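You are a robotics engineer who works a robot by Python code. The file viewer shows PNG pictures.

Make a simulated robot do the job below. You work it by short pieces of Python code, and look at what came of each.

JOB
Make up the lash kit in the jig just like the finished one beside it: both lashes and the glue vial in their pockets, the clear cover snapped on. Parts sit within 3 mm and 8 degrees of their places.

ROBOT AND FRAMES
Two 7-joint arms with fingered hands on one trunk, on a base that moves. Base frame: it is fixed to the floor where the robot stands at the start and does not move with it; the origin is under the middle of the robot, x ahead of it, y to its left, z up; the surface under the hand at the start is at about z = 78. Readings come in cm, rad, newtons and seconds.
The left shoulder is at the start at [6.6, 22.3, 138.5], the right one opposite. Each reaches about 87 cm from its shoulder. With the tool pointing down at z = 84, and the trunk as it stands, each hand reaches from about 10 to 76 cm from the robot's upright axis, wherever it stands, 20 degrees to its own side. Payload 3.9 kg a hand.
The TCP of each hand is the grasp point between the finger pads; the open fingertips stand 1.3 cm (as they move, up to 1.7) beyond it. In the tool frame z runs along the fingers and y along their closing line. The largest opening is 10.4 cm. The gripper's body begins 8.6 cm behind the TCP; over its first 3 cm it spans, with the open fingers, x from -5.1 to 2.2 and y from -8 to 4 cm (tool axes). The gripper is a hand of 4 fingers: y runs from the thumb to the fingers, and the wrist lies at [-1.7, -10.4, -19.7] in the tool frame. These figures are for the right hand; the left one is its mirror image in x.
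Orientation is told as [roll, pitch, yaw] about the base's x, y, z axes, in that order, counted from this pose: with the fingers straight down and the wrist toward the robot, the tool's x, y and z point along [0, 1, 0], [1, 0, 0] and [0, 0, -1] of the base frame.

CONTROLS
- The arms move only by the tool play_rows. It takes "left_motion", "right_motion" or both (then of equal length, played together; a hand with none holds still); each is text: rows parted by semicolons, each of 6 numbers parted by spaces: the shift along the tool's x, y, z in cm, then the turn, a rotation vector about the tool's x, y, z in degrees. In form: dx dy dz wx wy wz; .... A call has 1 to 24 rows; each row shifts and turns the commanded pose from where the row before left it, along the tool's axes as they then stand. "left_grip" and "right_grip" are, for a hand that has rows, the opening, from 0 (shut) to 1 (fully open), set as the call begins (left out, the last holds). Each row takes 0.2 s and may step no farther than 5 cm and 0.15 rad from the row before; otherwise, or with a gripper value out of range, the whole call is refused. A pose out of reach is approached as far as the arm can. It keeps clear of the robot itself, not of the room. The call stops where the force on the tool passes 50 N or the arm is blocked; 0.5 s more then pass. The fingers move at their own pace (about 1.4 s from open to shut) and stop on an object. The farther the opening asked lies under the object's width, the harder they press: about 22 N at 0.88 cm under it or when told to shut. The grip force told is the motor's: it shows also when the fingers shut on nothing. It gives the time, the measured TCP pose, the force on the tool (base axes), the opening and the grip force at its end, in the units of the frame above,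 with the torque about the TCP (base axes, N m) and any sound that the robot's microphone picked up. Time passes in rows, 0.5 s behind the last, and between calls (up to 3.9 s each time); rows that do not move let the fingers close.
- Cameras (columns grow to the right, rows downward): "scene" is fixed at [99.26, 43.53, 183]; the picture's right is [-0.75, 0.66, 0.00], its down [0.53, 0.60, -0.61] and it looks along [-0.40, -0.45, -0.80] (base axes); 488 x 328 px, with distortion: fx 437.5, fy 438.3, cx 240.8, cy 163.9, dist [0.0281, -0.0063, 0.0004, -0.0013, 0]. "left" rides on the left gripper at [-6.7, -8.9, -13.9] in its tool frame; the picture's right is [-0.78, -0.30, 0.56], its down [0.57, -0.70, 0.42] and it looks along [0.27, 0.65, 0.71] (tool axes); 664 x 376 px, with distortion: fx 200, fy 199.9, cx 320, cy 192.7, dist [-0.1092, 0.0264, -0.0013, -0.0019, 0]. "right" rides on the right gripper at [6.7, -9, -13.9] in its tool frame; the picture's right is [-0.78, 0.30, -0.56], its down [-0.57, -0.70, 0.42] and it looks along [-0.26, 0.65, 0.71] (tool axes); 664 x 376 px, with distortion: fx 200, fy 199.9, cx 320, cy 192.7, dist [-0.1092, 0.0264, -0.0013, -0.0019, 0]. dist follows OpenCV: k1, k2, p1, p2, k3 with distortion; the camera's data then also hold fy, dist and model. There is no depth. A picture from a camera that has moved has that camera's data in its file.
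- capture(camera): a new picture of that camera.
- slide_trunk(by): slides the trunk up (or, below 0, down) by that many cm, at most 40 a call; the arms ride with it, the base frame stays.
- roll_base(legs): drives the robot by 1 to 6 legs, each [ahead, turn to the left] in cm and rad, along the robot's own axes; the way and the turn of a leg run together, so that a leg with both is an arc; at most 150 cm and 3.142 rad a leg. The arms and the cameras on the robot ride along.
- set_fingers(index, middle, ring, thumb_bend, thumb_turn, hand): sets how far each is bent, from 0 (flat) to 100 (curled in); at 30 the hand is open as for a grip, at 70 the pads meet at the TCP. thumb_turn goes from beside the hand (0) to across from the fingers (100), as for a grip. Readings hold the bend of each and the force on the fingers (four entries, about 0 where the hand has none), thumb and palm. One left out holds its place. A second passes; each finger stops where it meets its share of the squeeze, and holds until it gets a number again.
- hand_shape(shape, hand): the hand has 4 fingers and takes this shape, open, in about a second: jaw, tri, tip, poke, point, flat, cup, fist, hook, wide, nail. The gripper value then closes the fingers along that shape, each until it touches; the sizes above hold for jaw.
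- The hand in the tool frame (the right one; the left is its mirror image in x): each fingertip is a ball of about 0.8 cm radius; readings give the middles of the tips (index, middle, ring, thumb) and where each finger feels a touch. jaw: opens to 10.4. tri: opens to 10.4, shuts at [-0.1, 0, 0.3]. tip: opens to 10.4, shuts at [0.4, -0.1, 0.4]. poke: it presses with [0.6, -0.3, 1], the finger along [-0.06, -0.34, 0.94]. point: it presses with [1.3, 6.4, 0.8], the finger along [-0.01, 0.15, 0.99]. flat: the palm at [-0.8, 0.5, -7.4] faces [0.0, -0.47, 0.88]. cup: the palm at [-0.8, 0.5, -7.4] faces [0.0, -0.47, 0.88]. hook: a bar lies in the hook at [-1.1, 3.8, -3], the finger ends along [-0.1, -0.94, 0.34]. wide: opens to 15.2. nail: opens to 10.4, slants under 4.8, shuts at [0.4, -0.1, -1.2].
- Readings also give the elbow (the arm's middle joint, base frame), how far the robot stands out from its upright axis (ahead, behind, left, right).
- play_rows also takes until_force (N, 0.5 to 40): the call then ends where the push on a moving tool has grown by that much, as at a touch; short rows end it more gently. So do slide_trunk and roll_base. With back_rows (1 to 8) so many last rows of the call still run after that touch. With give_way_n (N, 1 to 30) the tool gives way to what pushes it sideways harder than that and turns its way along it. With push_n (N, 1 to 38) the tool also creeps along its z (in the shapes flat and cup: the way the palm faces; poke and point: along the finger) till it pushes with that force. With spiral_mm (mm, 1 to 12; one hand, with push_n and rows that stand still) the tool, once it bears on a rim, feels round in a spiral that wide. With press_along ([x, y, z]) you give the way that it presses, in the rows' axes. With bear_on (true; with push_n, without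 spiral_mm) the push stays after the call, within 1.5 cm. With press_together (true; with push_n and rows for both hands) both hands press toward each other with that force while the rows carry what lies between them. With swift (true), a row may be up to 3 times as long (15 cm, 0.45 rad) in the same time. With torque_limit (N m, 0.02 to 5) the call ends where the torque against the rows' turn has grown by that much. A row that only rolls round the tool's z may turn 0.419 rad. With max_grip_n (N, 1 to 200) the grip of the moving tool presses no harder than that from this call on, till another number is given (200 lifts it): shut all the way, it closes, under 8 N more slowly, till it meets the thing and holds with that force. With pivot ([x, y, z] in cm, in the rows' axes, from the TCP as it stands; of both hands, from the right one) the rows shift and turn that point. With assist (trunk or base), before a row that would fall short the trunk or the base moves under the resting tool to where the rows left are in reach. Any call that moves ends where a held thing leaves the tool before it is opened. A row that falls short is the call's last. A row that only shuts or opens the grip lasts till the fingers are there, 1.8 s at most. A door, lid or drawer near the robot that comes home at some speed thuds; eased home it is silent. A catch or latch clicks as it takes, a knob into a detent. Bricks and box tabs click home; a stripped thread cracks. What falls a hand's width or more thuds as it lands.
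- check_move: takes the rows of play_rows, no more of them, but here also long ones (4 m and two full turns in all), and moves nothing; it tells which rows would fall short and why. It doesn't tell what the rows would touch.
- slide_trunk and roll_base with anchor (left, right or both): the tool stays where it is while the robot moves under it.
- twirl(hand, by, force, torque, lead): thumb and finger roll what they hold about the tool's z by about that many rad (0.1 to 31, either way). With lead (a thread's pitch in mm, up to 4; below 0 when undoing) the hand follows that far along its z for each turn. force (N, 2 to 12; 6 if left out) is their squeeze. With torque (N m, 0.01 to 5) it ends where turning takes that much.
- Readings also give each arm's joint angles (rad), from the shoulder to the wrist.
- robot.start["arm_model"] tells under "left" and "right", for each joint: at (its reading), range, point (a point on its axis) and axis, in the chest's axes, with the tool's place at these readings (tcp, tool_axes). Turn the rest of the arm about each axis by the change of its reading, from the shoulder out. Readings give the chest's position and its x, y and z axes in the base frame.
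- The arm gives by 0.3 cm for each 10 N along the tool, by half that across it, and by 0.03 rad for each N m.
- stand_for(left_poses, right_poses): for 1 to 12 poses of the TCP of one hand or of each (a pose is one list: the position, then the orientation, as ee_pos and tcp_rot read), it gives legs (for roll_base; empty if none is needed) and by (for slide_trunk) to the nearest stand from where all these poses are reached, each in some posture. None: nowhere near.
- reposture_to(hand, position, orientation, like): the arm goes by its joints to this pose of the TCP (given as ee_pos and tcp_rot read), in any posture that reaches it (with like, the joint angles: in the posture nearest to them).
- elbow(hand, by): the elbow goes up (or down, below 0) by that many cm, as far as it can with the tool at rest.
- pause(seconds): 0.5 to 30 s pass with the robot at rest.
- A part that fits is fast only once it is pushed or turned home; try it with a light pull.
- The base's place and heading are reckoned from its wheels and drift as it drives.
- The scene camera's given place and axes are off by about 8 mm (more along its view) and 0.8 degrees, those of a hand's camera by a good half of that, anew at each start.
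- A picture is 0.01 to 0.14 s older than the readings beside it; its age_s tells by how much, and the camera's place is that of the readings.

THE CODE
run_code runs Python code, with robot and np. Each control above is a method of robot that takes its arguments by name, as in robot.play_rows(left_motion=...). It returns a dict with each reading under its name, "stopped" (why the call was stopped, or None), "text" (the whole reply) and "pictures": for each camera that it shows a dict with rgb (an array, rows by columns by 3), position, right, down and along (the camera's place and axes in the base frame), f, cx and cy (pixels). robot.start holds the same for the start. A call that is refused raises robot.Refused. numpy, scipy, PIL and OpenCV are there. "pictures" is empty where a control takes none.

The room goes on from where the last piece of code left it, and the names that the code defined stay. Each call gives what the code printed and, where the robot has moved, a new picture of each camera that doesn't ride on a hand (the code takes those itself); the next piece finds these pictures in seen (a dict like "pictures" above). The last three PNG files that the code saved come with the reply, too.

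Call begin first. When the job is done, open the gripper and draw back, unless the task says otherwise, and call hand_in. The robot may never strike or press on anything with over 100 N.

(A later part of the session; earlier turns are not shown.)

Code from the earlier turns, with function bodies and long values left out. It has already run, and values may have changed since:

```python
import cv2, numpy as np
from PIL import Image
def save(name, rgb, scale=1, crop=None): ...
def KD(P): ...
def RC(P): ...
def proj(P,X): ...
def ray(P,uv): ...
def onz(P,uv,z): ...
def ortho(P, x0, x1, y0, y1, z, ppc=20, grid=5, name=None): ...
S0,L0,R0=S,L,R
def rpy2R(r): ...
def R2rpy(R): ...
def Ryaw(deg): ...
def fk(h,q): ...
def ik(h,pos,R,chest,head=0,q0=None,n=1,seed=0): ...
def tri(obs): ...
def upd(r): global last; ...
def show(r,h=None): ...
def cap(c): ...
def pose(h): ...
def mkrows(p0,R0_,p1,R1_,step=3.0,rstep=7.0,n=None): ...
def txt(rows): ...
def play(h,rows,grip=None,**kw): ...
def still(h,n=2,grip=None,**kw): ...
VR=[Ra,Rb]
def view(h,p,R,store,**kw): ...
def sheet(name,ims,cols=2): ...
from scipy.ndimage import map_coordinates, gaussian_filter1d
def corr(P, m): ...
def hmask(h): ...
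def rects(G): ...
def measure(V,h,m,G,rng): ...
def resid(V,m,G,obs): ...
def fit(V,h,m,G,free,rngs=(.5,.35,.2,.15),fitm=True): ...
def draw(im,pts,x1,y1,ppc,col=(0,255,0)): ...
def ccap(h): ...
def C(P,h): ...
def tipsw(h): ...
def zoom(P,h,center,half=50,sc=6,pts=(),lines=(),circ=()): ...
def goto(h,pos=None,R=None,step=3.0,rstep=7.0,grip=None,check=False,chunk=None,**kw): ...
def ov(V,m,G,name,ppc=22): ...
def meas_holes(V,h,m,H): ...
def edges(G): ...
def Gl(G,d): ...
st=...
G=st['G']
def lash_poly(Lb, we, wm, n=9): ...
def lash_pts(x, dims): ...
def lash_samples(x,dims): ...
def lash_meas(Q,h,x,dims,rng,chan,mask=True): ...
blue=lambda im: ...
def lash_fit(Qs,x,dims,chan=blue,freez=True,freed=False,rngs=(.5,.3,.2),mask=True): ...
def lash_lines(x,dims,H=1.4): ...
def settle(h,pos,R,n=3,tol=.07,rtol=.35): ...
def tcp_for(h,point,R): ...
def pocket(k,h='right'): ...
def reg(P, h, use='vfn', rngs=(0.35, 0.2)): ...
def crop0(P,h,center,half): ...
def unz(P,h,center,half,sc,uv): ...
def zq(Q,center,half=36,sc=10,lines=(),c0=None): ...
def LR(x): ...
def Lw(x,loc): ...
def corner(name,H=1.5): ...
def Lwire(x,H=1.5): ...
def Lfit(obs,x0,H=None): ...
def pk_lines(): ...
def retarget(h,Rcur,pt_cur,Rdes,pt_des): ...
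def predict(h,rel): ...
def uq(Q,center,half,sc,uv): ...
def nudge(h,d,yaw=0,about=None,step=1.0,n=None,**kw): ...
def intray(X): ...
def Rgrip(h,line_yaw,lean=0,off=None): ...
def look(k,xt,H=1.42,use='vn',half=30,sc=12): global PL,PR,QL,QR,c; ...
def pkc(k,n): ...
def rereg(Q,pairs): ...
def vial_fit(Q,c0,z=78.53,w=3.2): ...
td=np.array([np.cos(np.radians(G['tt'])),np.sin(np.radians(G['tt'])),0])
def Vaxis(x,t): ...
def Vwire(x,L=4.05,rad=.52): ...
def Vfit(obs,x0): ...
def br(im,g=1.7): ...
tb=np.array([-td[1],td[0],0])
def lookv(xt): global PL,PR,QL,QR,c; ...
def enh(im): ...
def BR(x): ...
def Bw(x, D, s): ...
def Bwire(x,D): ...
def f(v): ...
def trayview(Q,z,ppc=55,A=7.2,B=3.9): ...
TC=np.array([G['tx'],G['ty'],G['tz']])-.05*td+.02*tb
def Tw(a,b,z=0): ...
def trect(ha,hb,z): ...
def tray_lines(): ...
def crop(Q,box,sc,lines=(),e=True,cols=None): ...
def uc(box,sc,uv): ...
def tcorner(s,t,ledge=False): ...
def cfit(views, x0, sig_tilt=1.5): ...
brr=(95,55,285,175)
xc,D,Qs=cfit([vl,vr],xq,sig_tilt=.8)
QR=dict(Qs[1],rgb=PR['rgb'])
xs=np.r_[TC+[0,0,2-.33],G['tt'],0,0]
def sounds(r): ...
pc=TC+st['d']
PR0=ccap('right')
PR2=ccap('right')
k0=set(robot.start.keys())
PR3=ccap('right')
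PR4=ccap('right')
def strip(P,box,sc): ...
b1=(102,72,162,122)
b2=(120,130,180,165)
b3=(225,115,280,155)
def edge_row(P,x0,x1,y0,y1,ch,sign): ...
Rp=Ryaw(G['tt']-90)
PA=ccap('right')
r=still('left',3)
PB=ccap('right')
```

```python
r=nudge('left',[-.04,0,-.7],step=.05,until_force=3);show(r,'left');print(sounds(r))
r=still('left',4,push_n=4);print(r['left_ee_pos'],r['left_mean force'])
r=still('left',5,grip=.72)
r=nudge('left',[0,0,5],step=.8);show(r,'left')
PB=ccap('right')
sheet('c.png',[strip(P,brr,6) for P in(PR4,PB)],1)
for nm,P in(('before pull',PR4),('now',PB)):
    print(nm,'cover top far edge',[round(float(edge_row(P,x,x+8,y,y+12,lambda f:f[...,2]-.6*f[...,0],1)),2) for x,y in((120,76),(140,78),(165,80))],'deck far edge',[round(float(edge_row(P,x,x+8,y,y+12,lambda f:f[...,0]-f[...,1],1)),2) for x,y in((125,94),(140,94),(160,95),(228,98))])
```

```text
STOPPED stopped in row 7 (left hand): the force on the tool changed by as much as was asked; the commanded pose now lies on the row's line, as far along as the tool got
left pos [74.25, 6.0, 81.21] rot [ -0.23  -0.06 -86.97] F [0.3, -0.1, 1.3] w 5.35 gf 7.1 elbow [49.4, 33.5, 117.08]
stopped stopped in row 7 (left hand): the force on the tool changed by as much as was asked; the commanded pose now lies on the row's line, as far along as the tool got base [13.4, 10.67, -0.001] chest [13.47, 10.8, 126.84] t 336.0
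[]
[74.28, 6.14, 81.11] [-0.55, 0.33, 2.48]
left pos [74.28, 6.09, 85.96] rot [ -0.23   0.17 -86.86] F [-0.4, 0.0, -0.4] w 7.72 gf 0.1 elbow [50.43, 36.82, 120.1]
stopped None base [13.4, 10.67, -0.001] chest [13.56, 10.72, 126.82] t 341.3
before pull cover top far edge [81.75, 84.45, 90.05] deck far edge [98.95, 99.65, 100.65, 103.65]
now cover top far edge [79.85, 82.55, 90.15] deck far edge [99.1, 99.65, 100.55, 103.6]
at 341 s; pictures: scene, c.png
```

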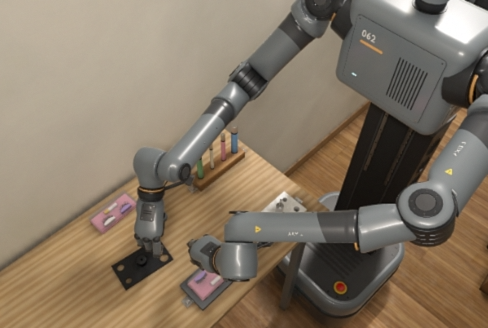

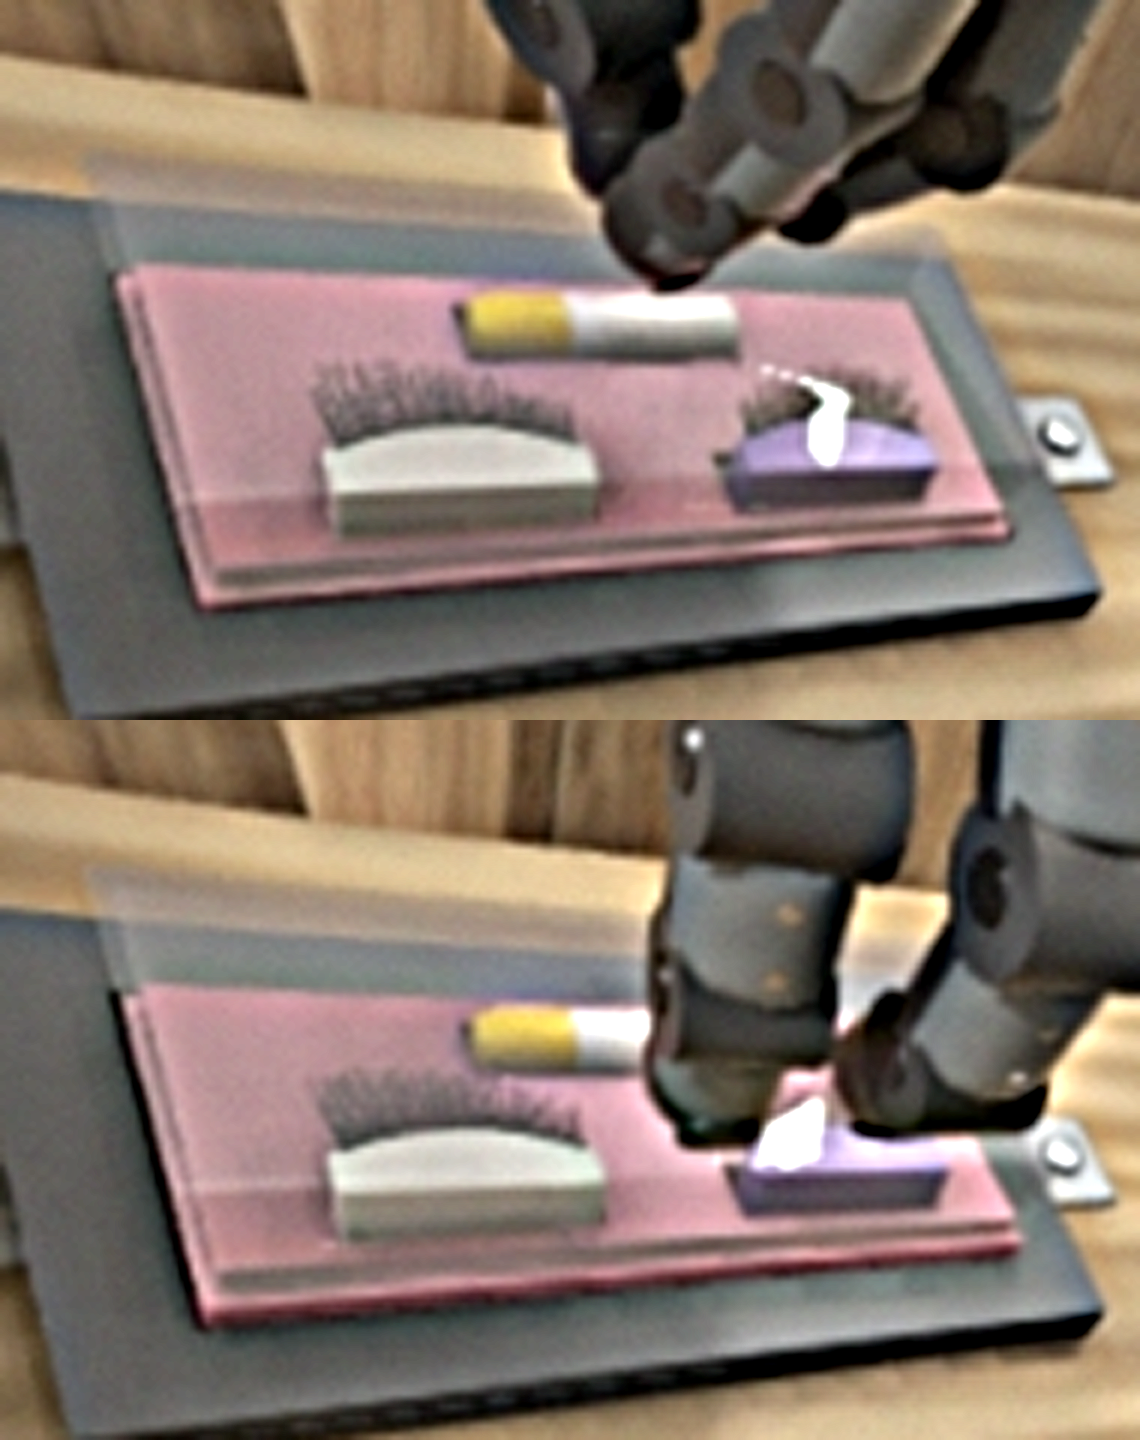

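```python
Rq=Ryaw(-45)
r=goto('left',[pc[0],pc[1],85.5],Rq,rstep=5)
r=still('left',8,grip=0.0,max_grip_n=12)
pt=pc+[0,-.3,0];pt[2]=83.4
print(settle('left',pt,Rq,n=2,tol=.15))
r=nudge('left',[0,0,-1.2],step=.08,until_force=2);show(r,'left')
p,R=pose('left')
r=play('left',[np.zeros(6)]*3+[np.r_[R.T@(tb*.05),0,0,0]]*7+[np.zeros(6)]*3,push_n=4);show(r,'left');print(r['left_mean force'],sounds(r))
PB=ccap('right')
sheet('c.png',[strip(P,brr,6) for P in(PR4,PB)],1)
```

```text
[-0.15  0.02 -0.02]
STOPPED stopped in row 9 (left hand): the force on the tool changed by as much as was asked; the commanded pose now lies on the row's line, as far along as the tool got
left pos [74.35, 5.88, 82.88] rot [  0.52  -0.34 -44.92] F [0.1, -0.3, 0.3] w 0.0 gf 12.2 elbow [49.53, 39.18, 119.19]
stopped stopped in row 9 (left hand): the force on the tool changed by as much as was asked; the commanded pose now lies on the row's line, as far along as the tool got base [13.4, 10.67, -0.001] chest [13.54, 10.74, 126.73] t 352.7
left pos [74.19, 5.99, 82.64] rot [  0.4   -0.57 -44.98] F [0.3, -1.2, 5.2] w 0.0 gf 11.9 elbow [49.23, 39.42, 119.18]
stopped None base [13.4, 10.67, -0.001] chest [13.51, 10.72, 126.73] t 355.7
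[0.49, -0.4, 4.21] []
at 356 s; pictures: scene, c.png
```

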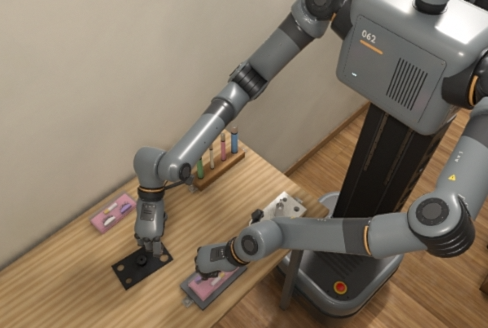

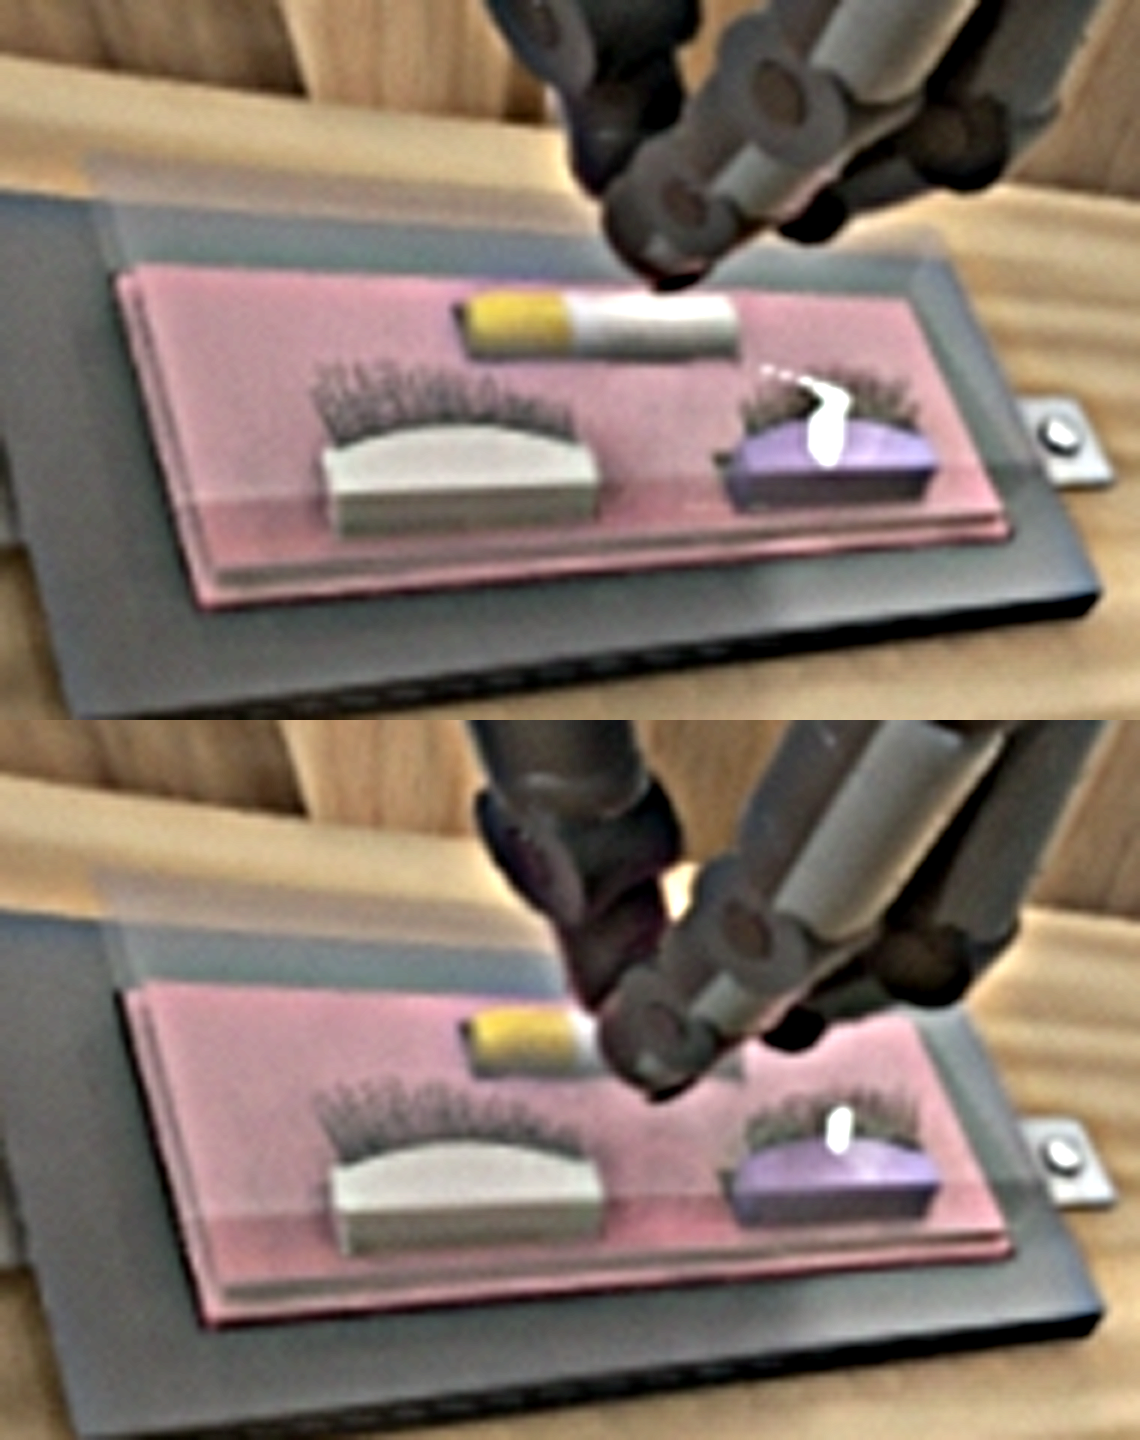

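```python
r=still('left',8,push_n=20);print(r['left_ee_pos'],r['left_mean force'],sounds(r))
for a in(-3.8,3.8):
    nudge('left',[0,0,2.6],step=.7)
    pt=pc+a*td+[0,-.15,0];pt[2]=83.3
    goto('left',pt+[0,0,.5],Rq,step=1.5);settle('left',pt,Rq,n=1,tol=.15)
    r=nudge('left',[0,0,-1.2],step=.1,until_force=2);z0=r['left_ee_pos']
    r=still('left',10,push_n=18);print(a,z0,r['left_ee_pos'],r['left_mean force'],sounds(r),r['stopped'])
nudge('left',[0,0,4],step=.8)
r=goto('left',[78,9,86],-55,step=2);show(r,'left')
PLf=ccap('left')
r=goto('left',[76,15,85],-15,step=2);PLg=ccap('left');PRf=ccap('right')
sheet('a.png',[br(zq(C(P,h),TC,half=95,sc=4),1.25) for P,h in((PLf,'left'),(PLg,'left'),(PRf,'right'))]+[br(zq(C(VR[1],'right'),[82.8,-27,79],half=63,sc=6),1.25)],2)
```

```text
[74.21, 5.95, 82.6] [-1.05, 1.39, 17.43] []
STOPPED stopped in row 12 (left hand): the force on the tool changed by as much as was asked; the commanded pose now lies on the row's line, as far along as the tool got
-3.8 [70.31, 5.86, 82.58] [70.26, 5.74, 82.47] [-1.05, 2.4, 16.17] [] None
STOPPED stopped in row 13 (left hand): the force on the tool changed by as much as was asked; the commanded pose now lies on the row's line, as far along as the tool got
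3.8 [78.12, 5.96, 82.6] [78.23, 6.0, 82.46] [-1.46, 1.18, 15.87] [] None
left pos [78.11, 9.02, 85.86] rot [ -0.11   0.29 -55.06] F [0.5, 0.2, 0.6] w 0.0 gf 12.2 elbow [50.78, 38.4, 123.93]
stopped None base [13.4, 10.67, -0.001] chest [13.43, 10.78, 126.45] t 376.4
at 378 s; pictures: scene, a.png
```

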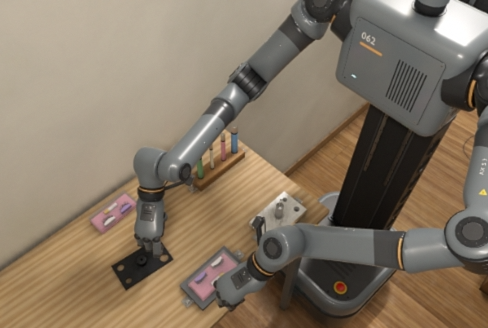

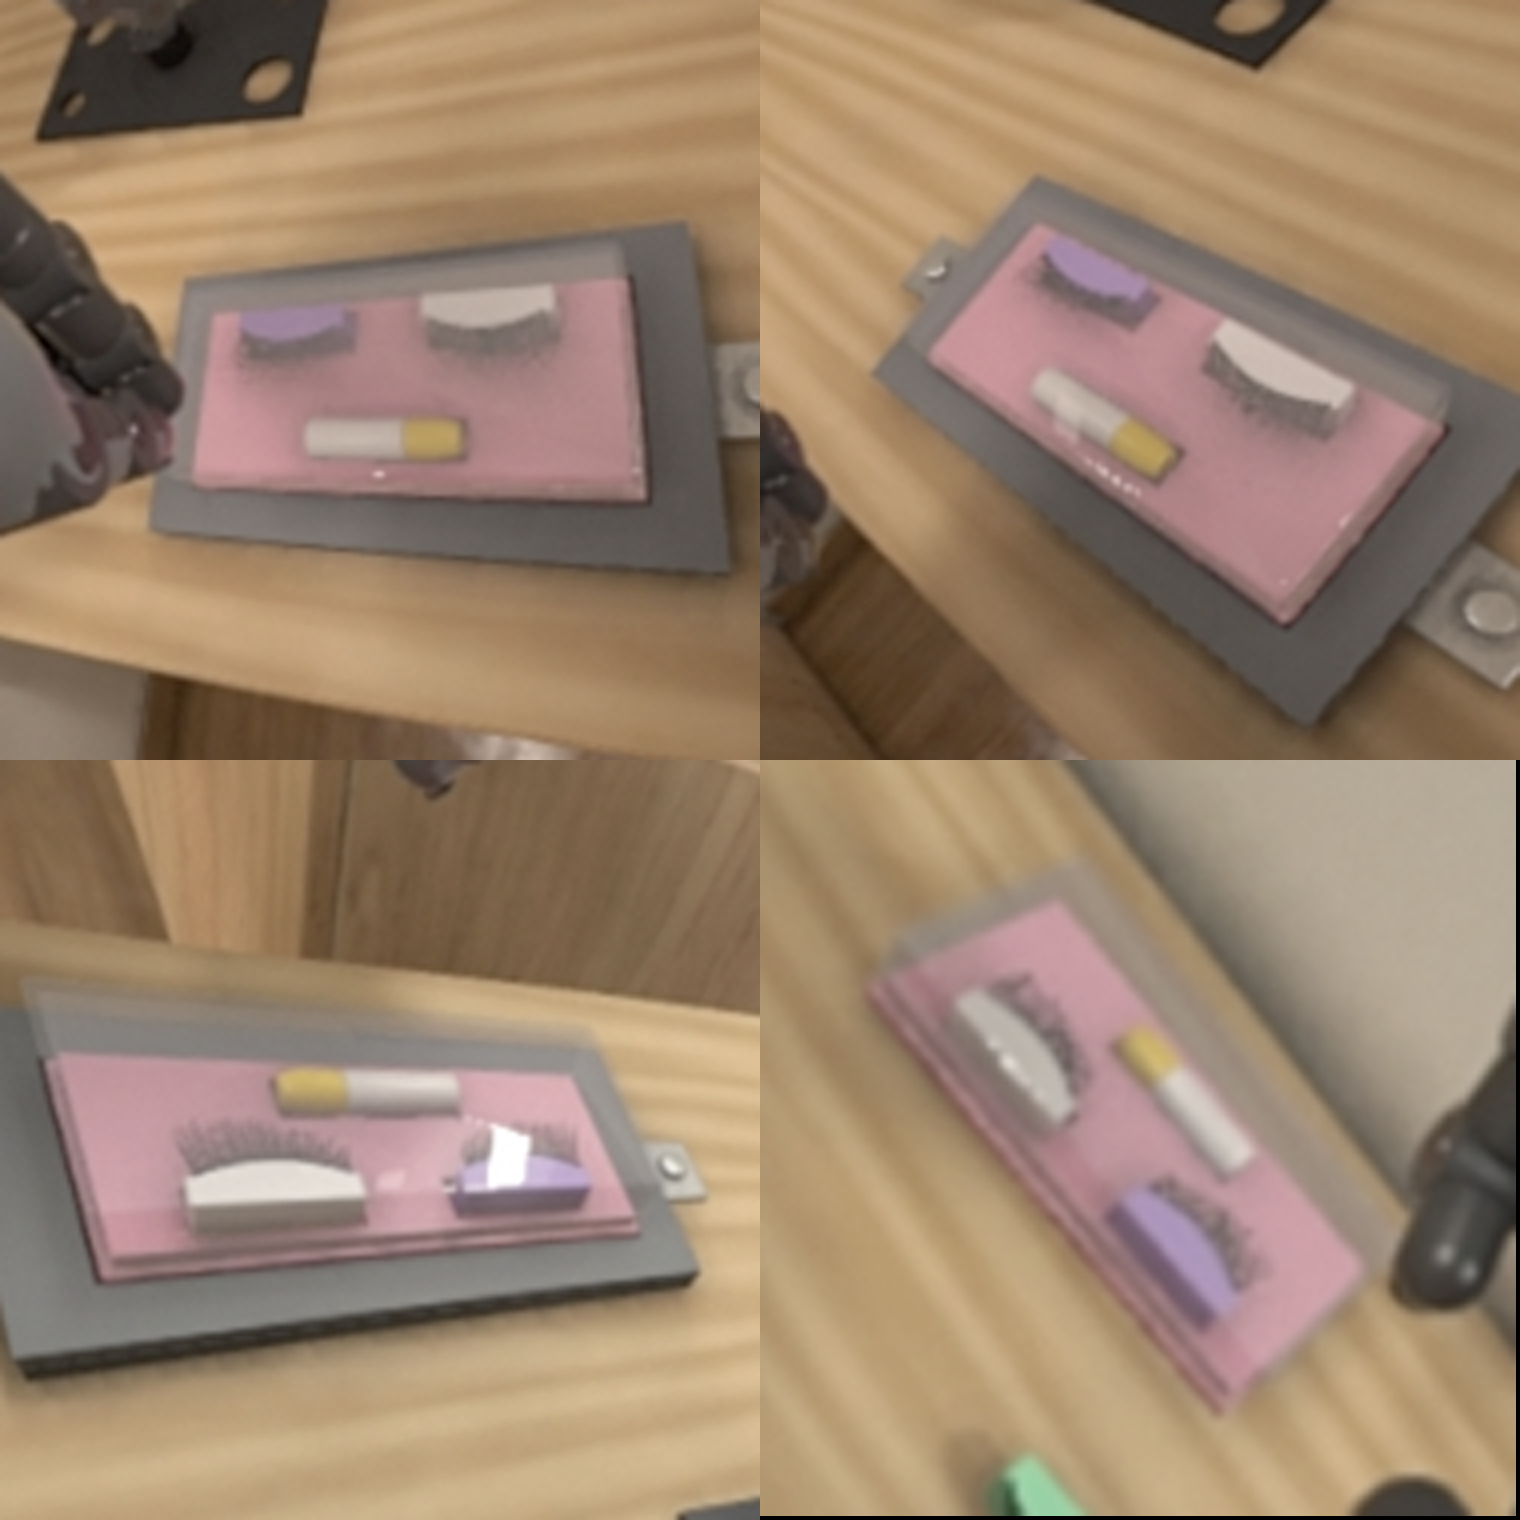

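```python
def fin(P,h):
    Q=C(P,h);Q['position']=Q['position']-(st['d'] if h=='left' else 0);return Q
Qa=fin(PLf,'left');Qb=fin(PRf,'right')
# register on tray corners seen in the 4x zooms
Qa2=rereg(Qa,[(tcorner(*k),uq(C(PLf,'left'),TC,95,4,uv)) for k,uv in [((1,-1),(214,313)),((1,1,1),(194,487)),((-1,1,1),(646,501)),((-1,-1,1),(628,277))]])
Qb2=rereg(Qb,[(tcorner(*k),uq(C(PRf,'right'),TC,95,4,uv)) for k,uv in [((-1,1),(57,292)),((1,1),(572,314)),((-1,-1,1),(103,519)),((1,-1,1),(638,471))]])
W=[]
for k in 'fn': W+=Lwire(np.r_[pocket(k)+[0,0,1.03],92.8,0,0],1.03)[:1]
W+=Vwire(np.r_[pocket('v')+[0,0,.15],2.8,0])+Bwire(xs,D)[:1]+tray_lines()[1:]
Image.fromarray(br(zq(Qa2,TC,half=70,sc=9,lines=W),1.25)[270:1050]).save('a.png');Image.fromarray(br(zq(Qb2,TC,half=95,sc=7,lines=W),1.25)[330:1000]).save('b.png')
```

```text
rereg [ 0.28 -0.17  0.  ]
rereg [-0.08  0.07  0.  ]
at 378 s; pictures: a.png, b.png
```

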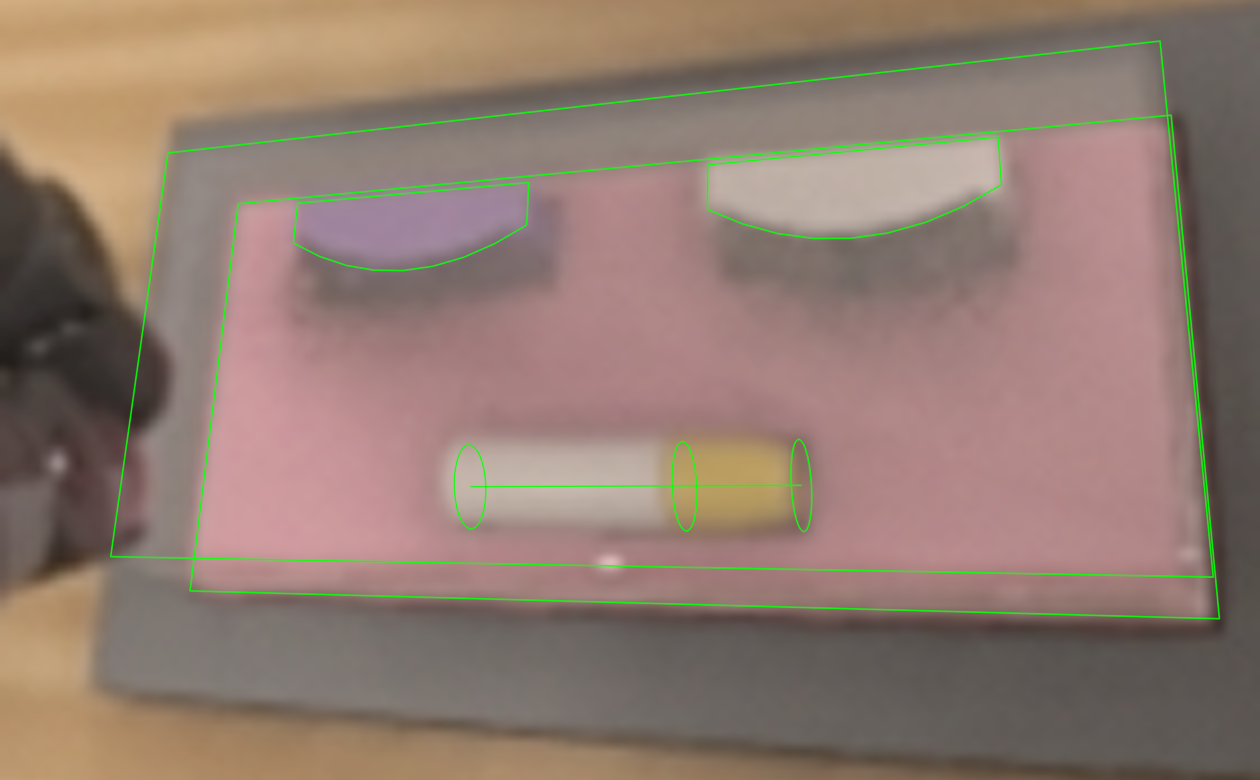

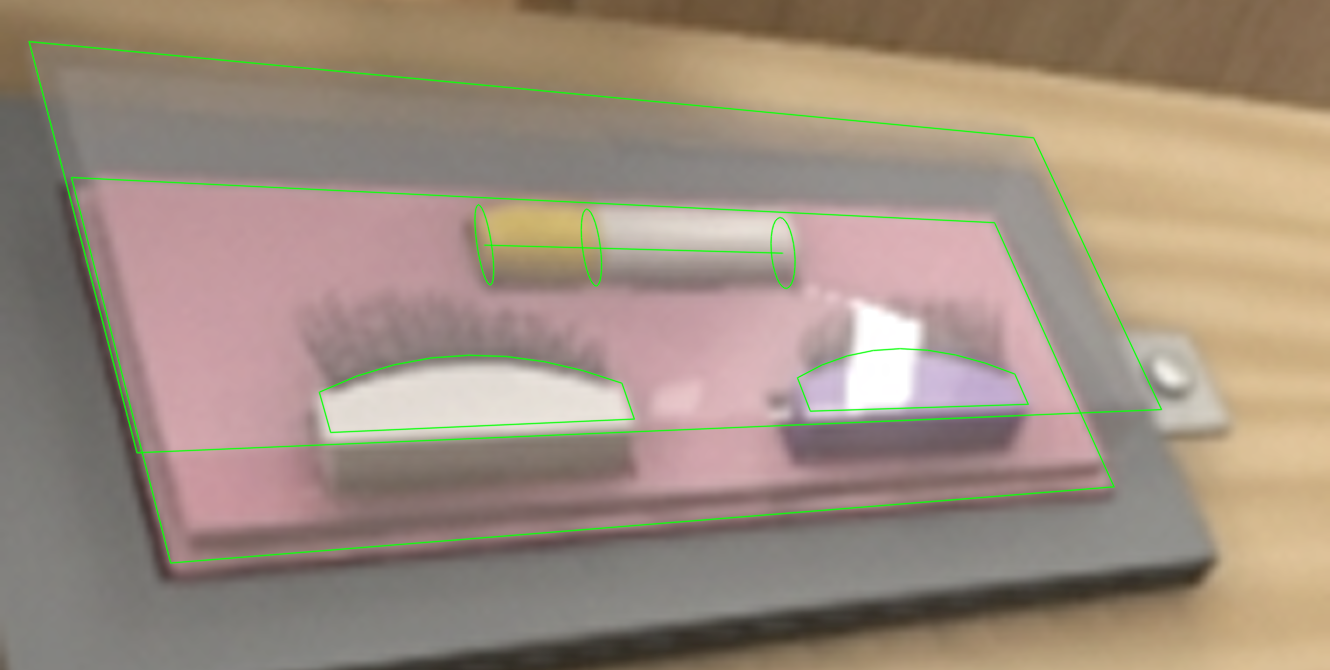

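```python
goto('right',[78,-8,92],15,rstep=5);goto('left',[72,18,95],-10)
r=upd(robot.slide_trunk(by=10))
goto('right',[66,-8,104],-15,rstep=5);goto('left',[58,24,106],0)
upd(robot.hand_shape(shape='jaw',hand='left'));upd(robot.hand_shape(shape='jaw',hand='right'))
r=upd(robot.play_rows(left_motion=txt([np.zeros(6)]*4),right_motion=txt([np.zeros(6)]*4),left_grip=1,right_grip=1));show(r)
S1=cap('scene')
sheet('a.png',[cv2.resize(np.ascontiguousarray(P['rgb'][110:328,60:340]),None,fx=2.7,fy=2.7,interpolation=cv2.INTER_CUBIC) for P in(S0,S1)],2)
save('b.png',cap('left')['rgb'],2)
```

```text
left pos [58.09, 23.79, 105.82] rot [0.   0.29 0.11] F [-0.1, 0.2, 0.2] w 9.42 gf 0.1 elbow [37.77, 57.28, 136.18]
right pos [65.86, -7.89, 104.16] rot [ -0.29  -0.23 -15.36] F [0.1, 0.7, -0.7] w 9.41 gf 0.0 elbow [26.15, -18.04, 108.45]
stopped None base [13.4, 10.67, -0.001] chest [13.58, 10.82, 136.29] t 390.6
at 392 s; pictures: scene, a.png, b.png
```

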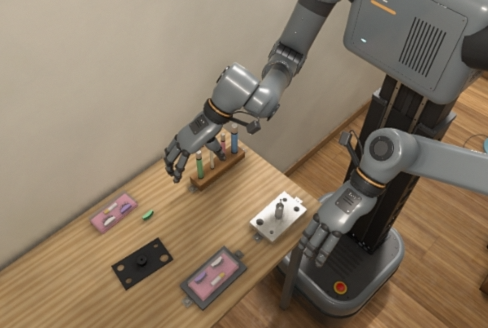

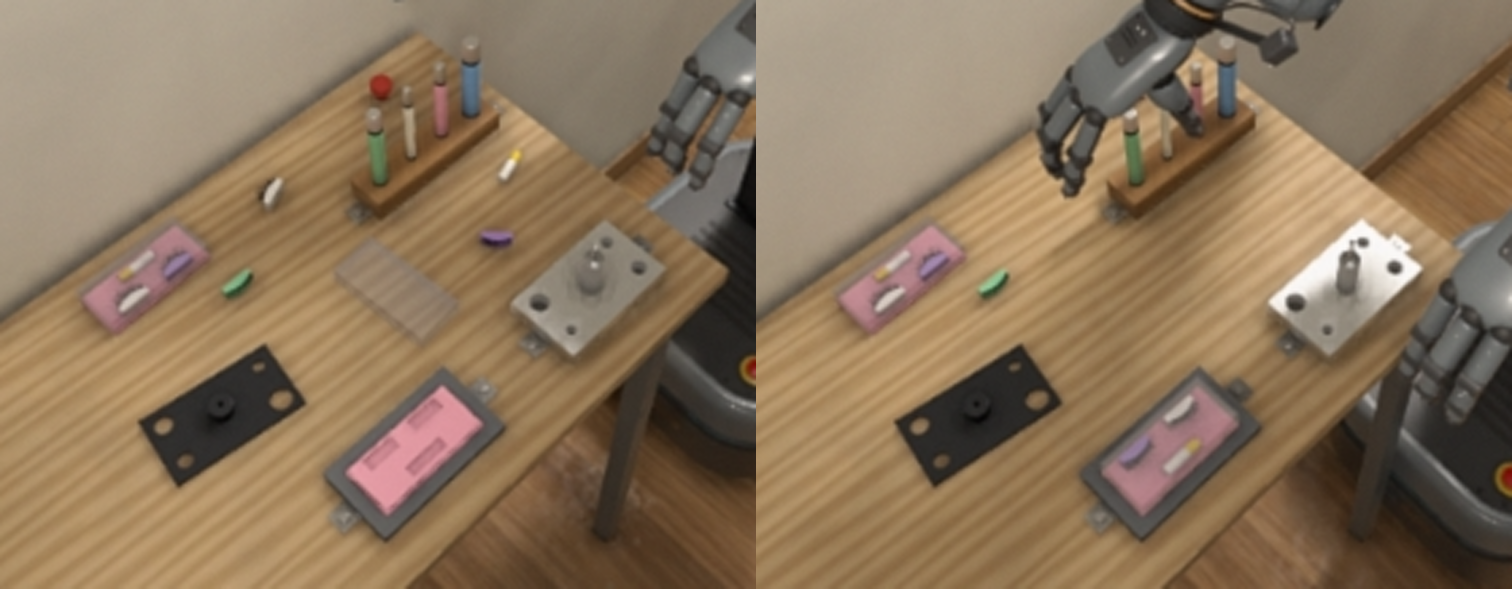

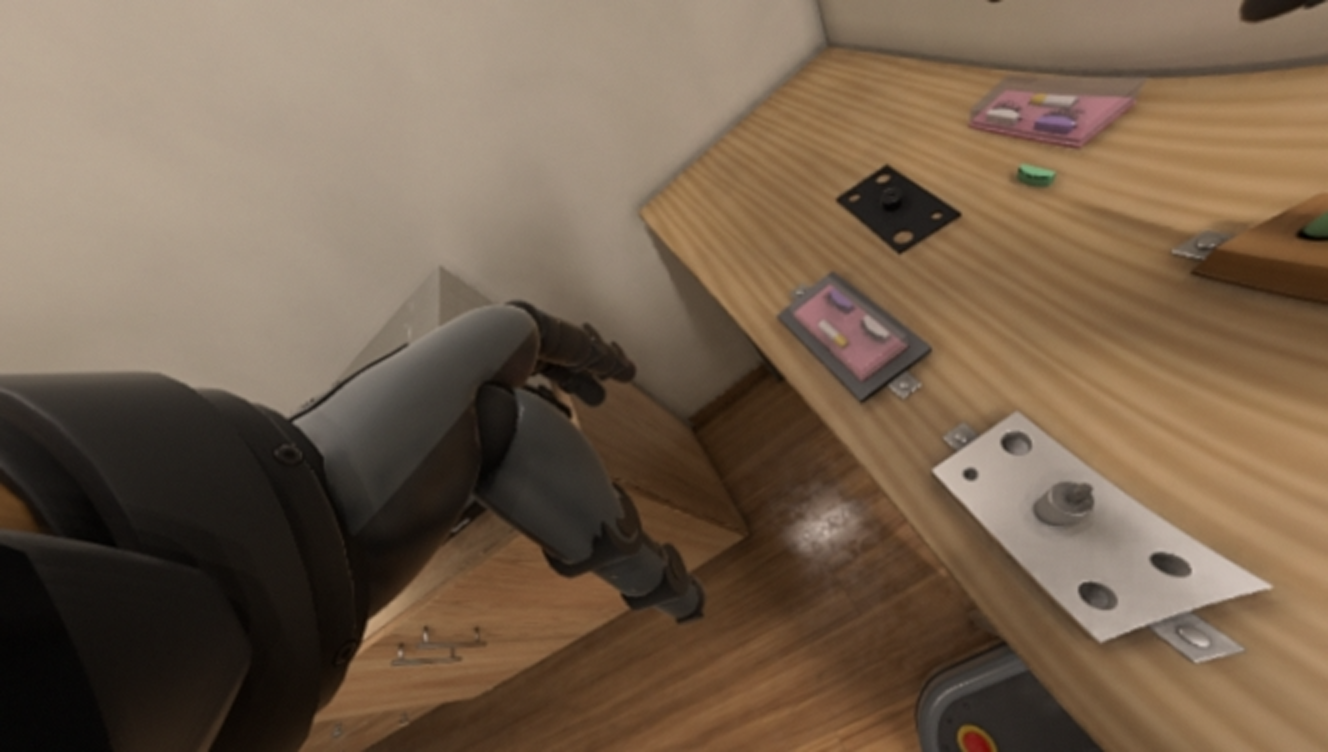

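Request:
hand_in()

```text
Handed in.
```

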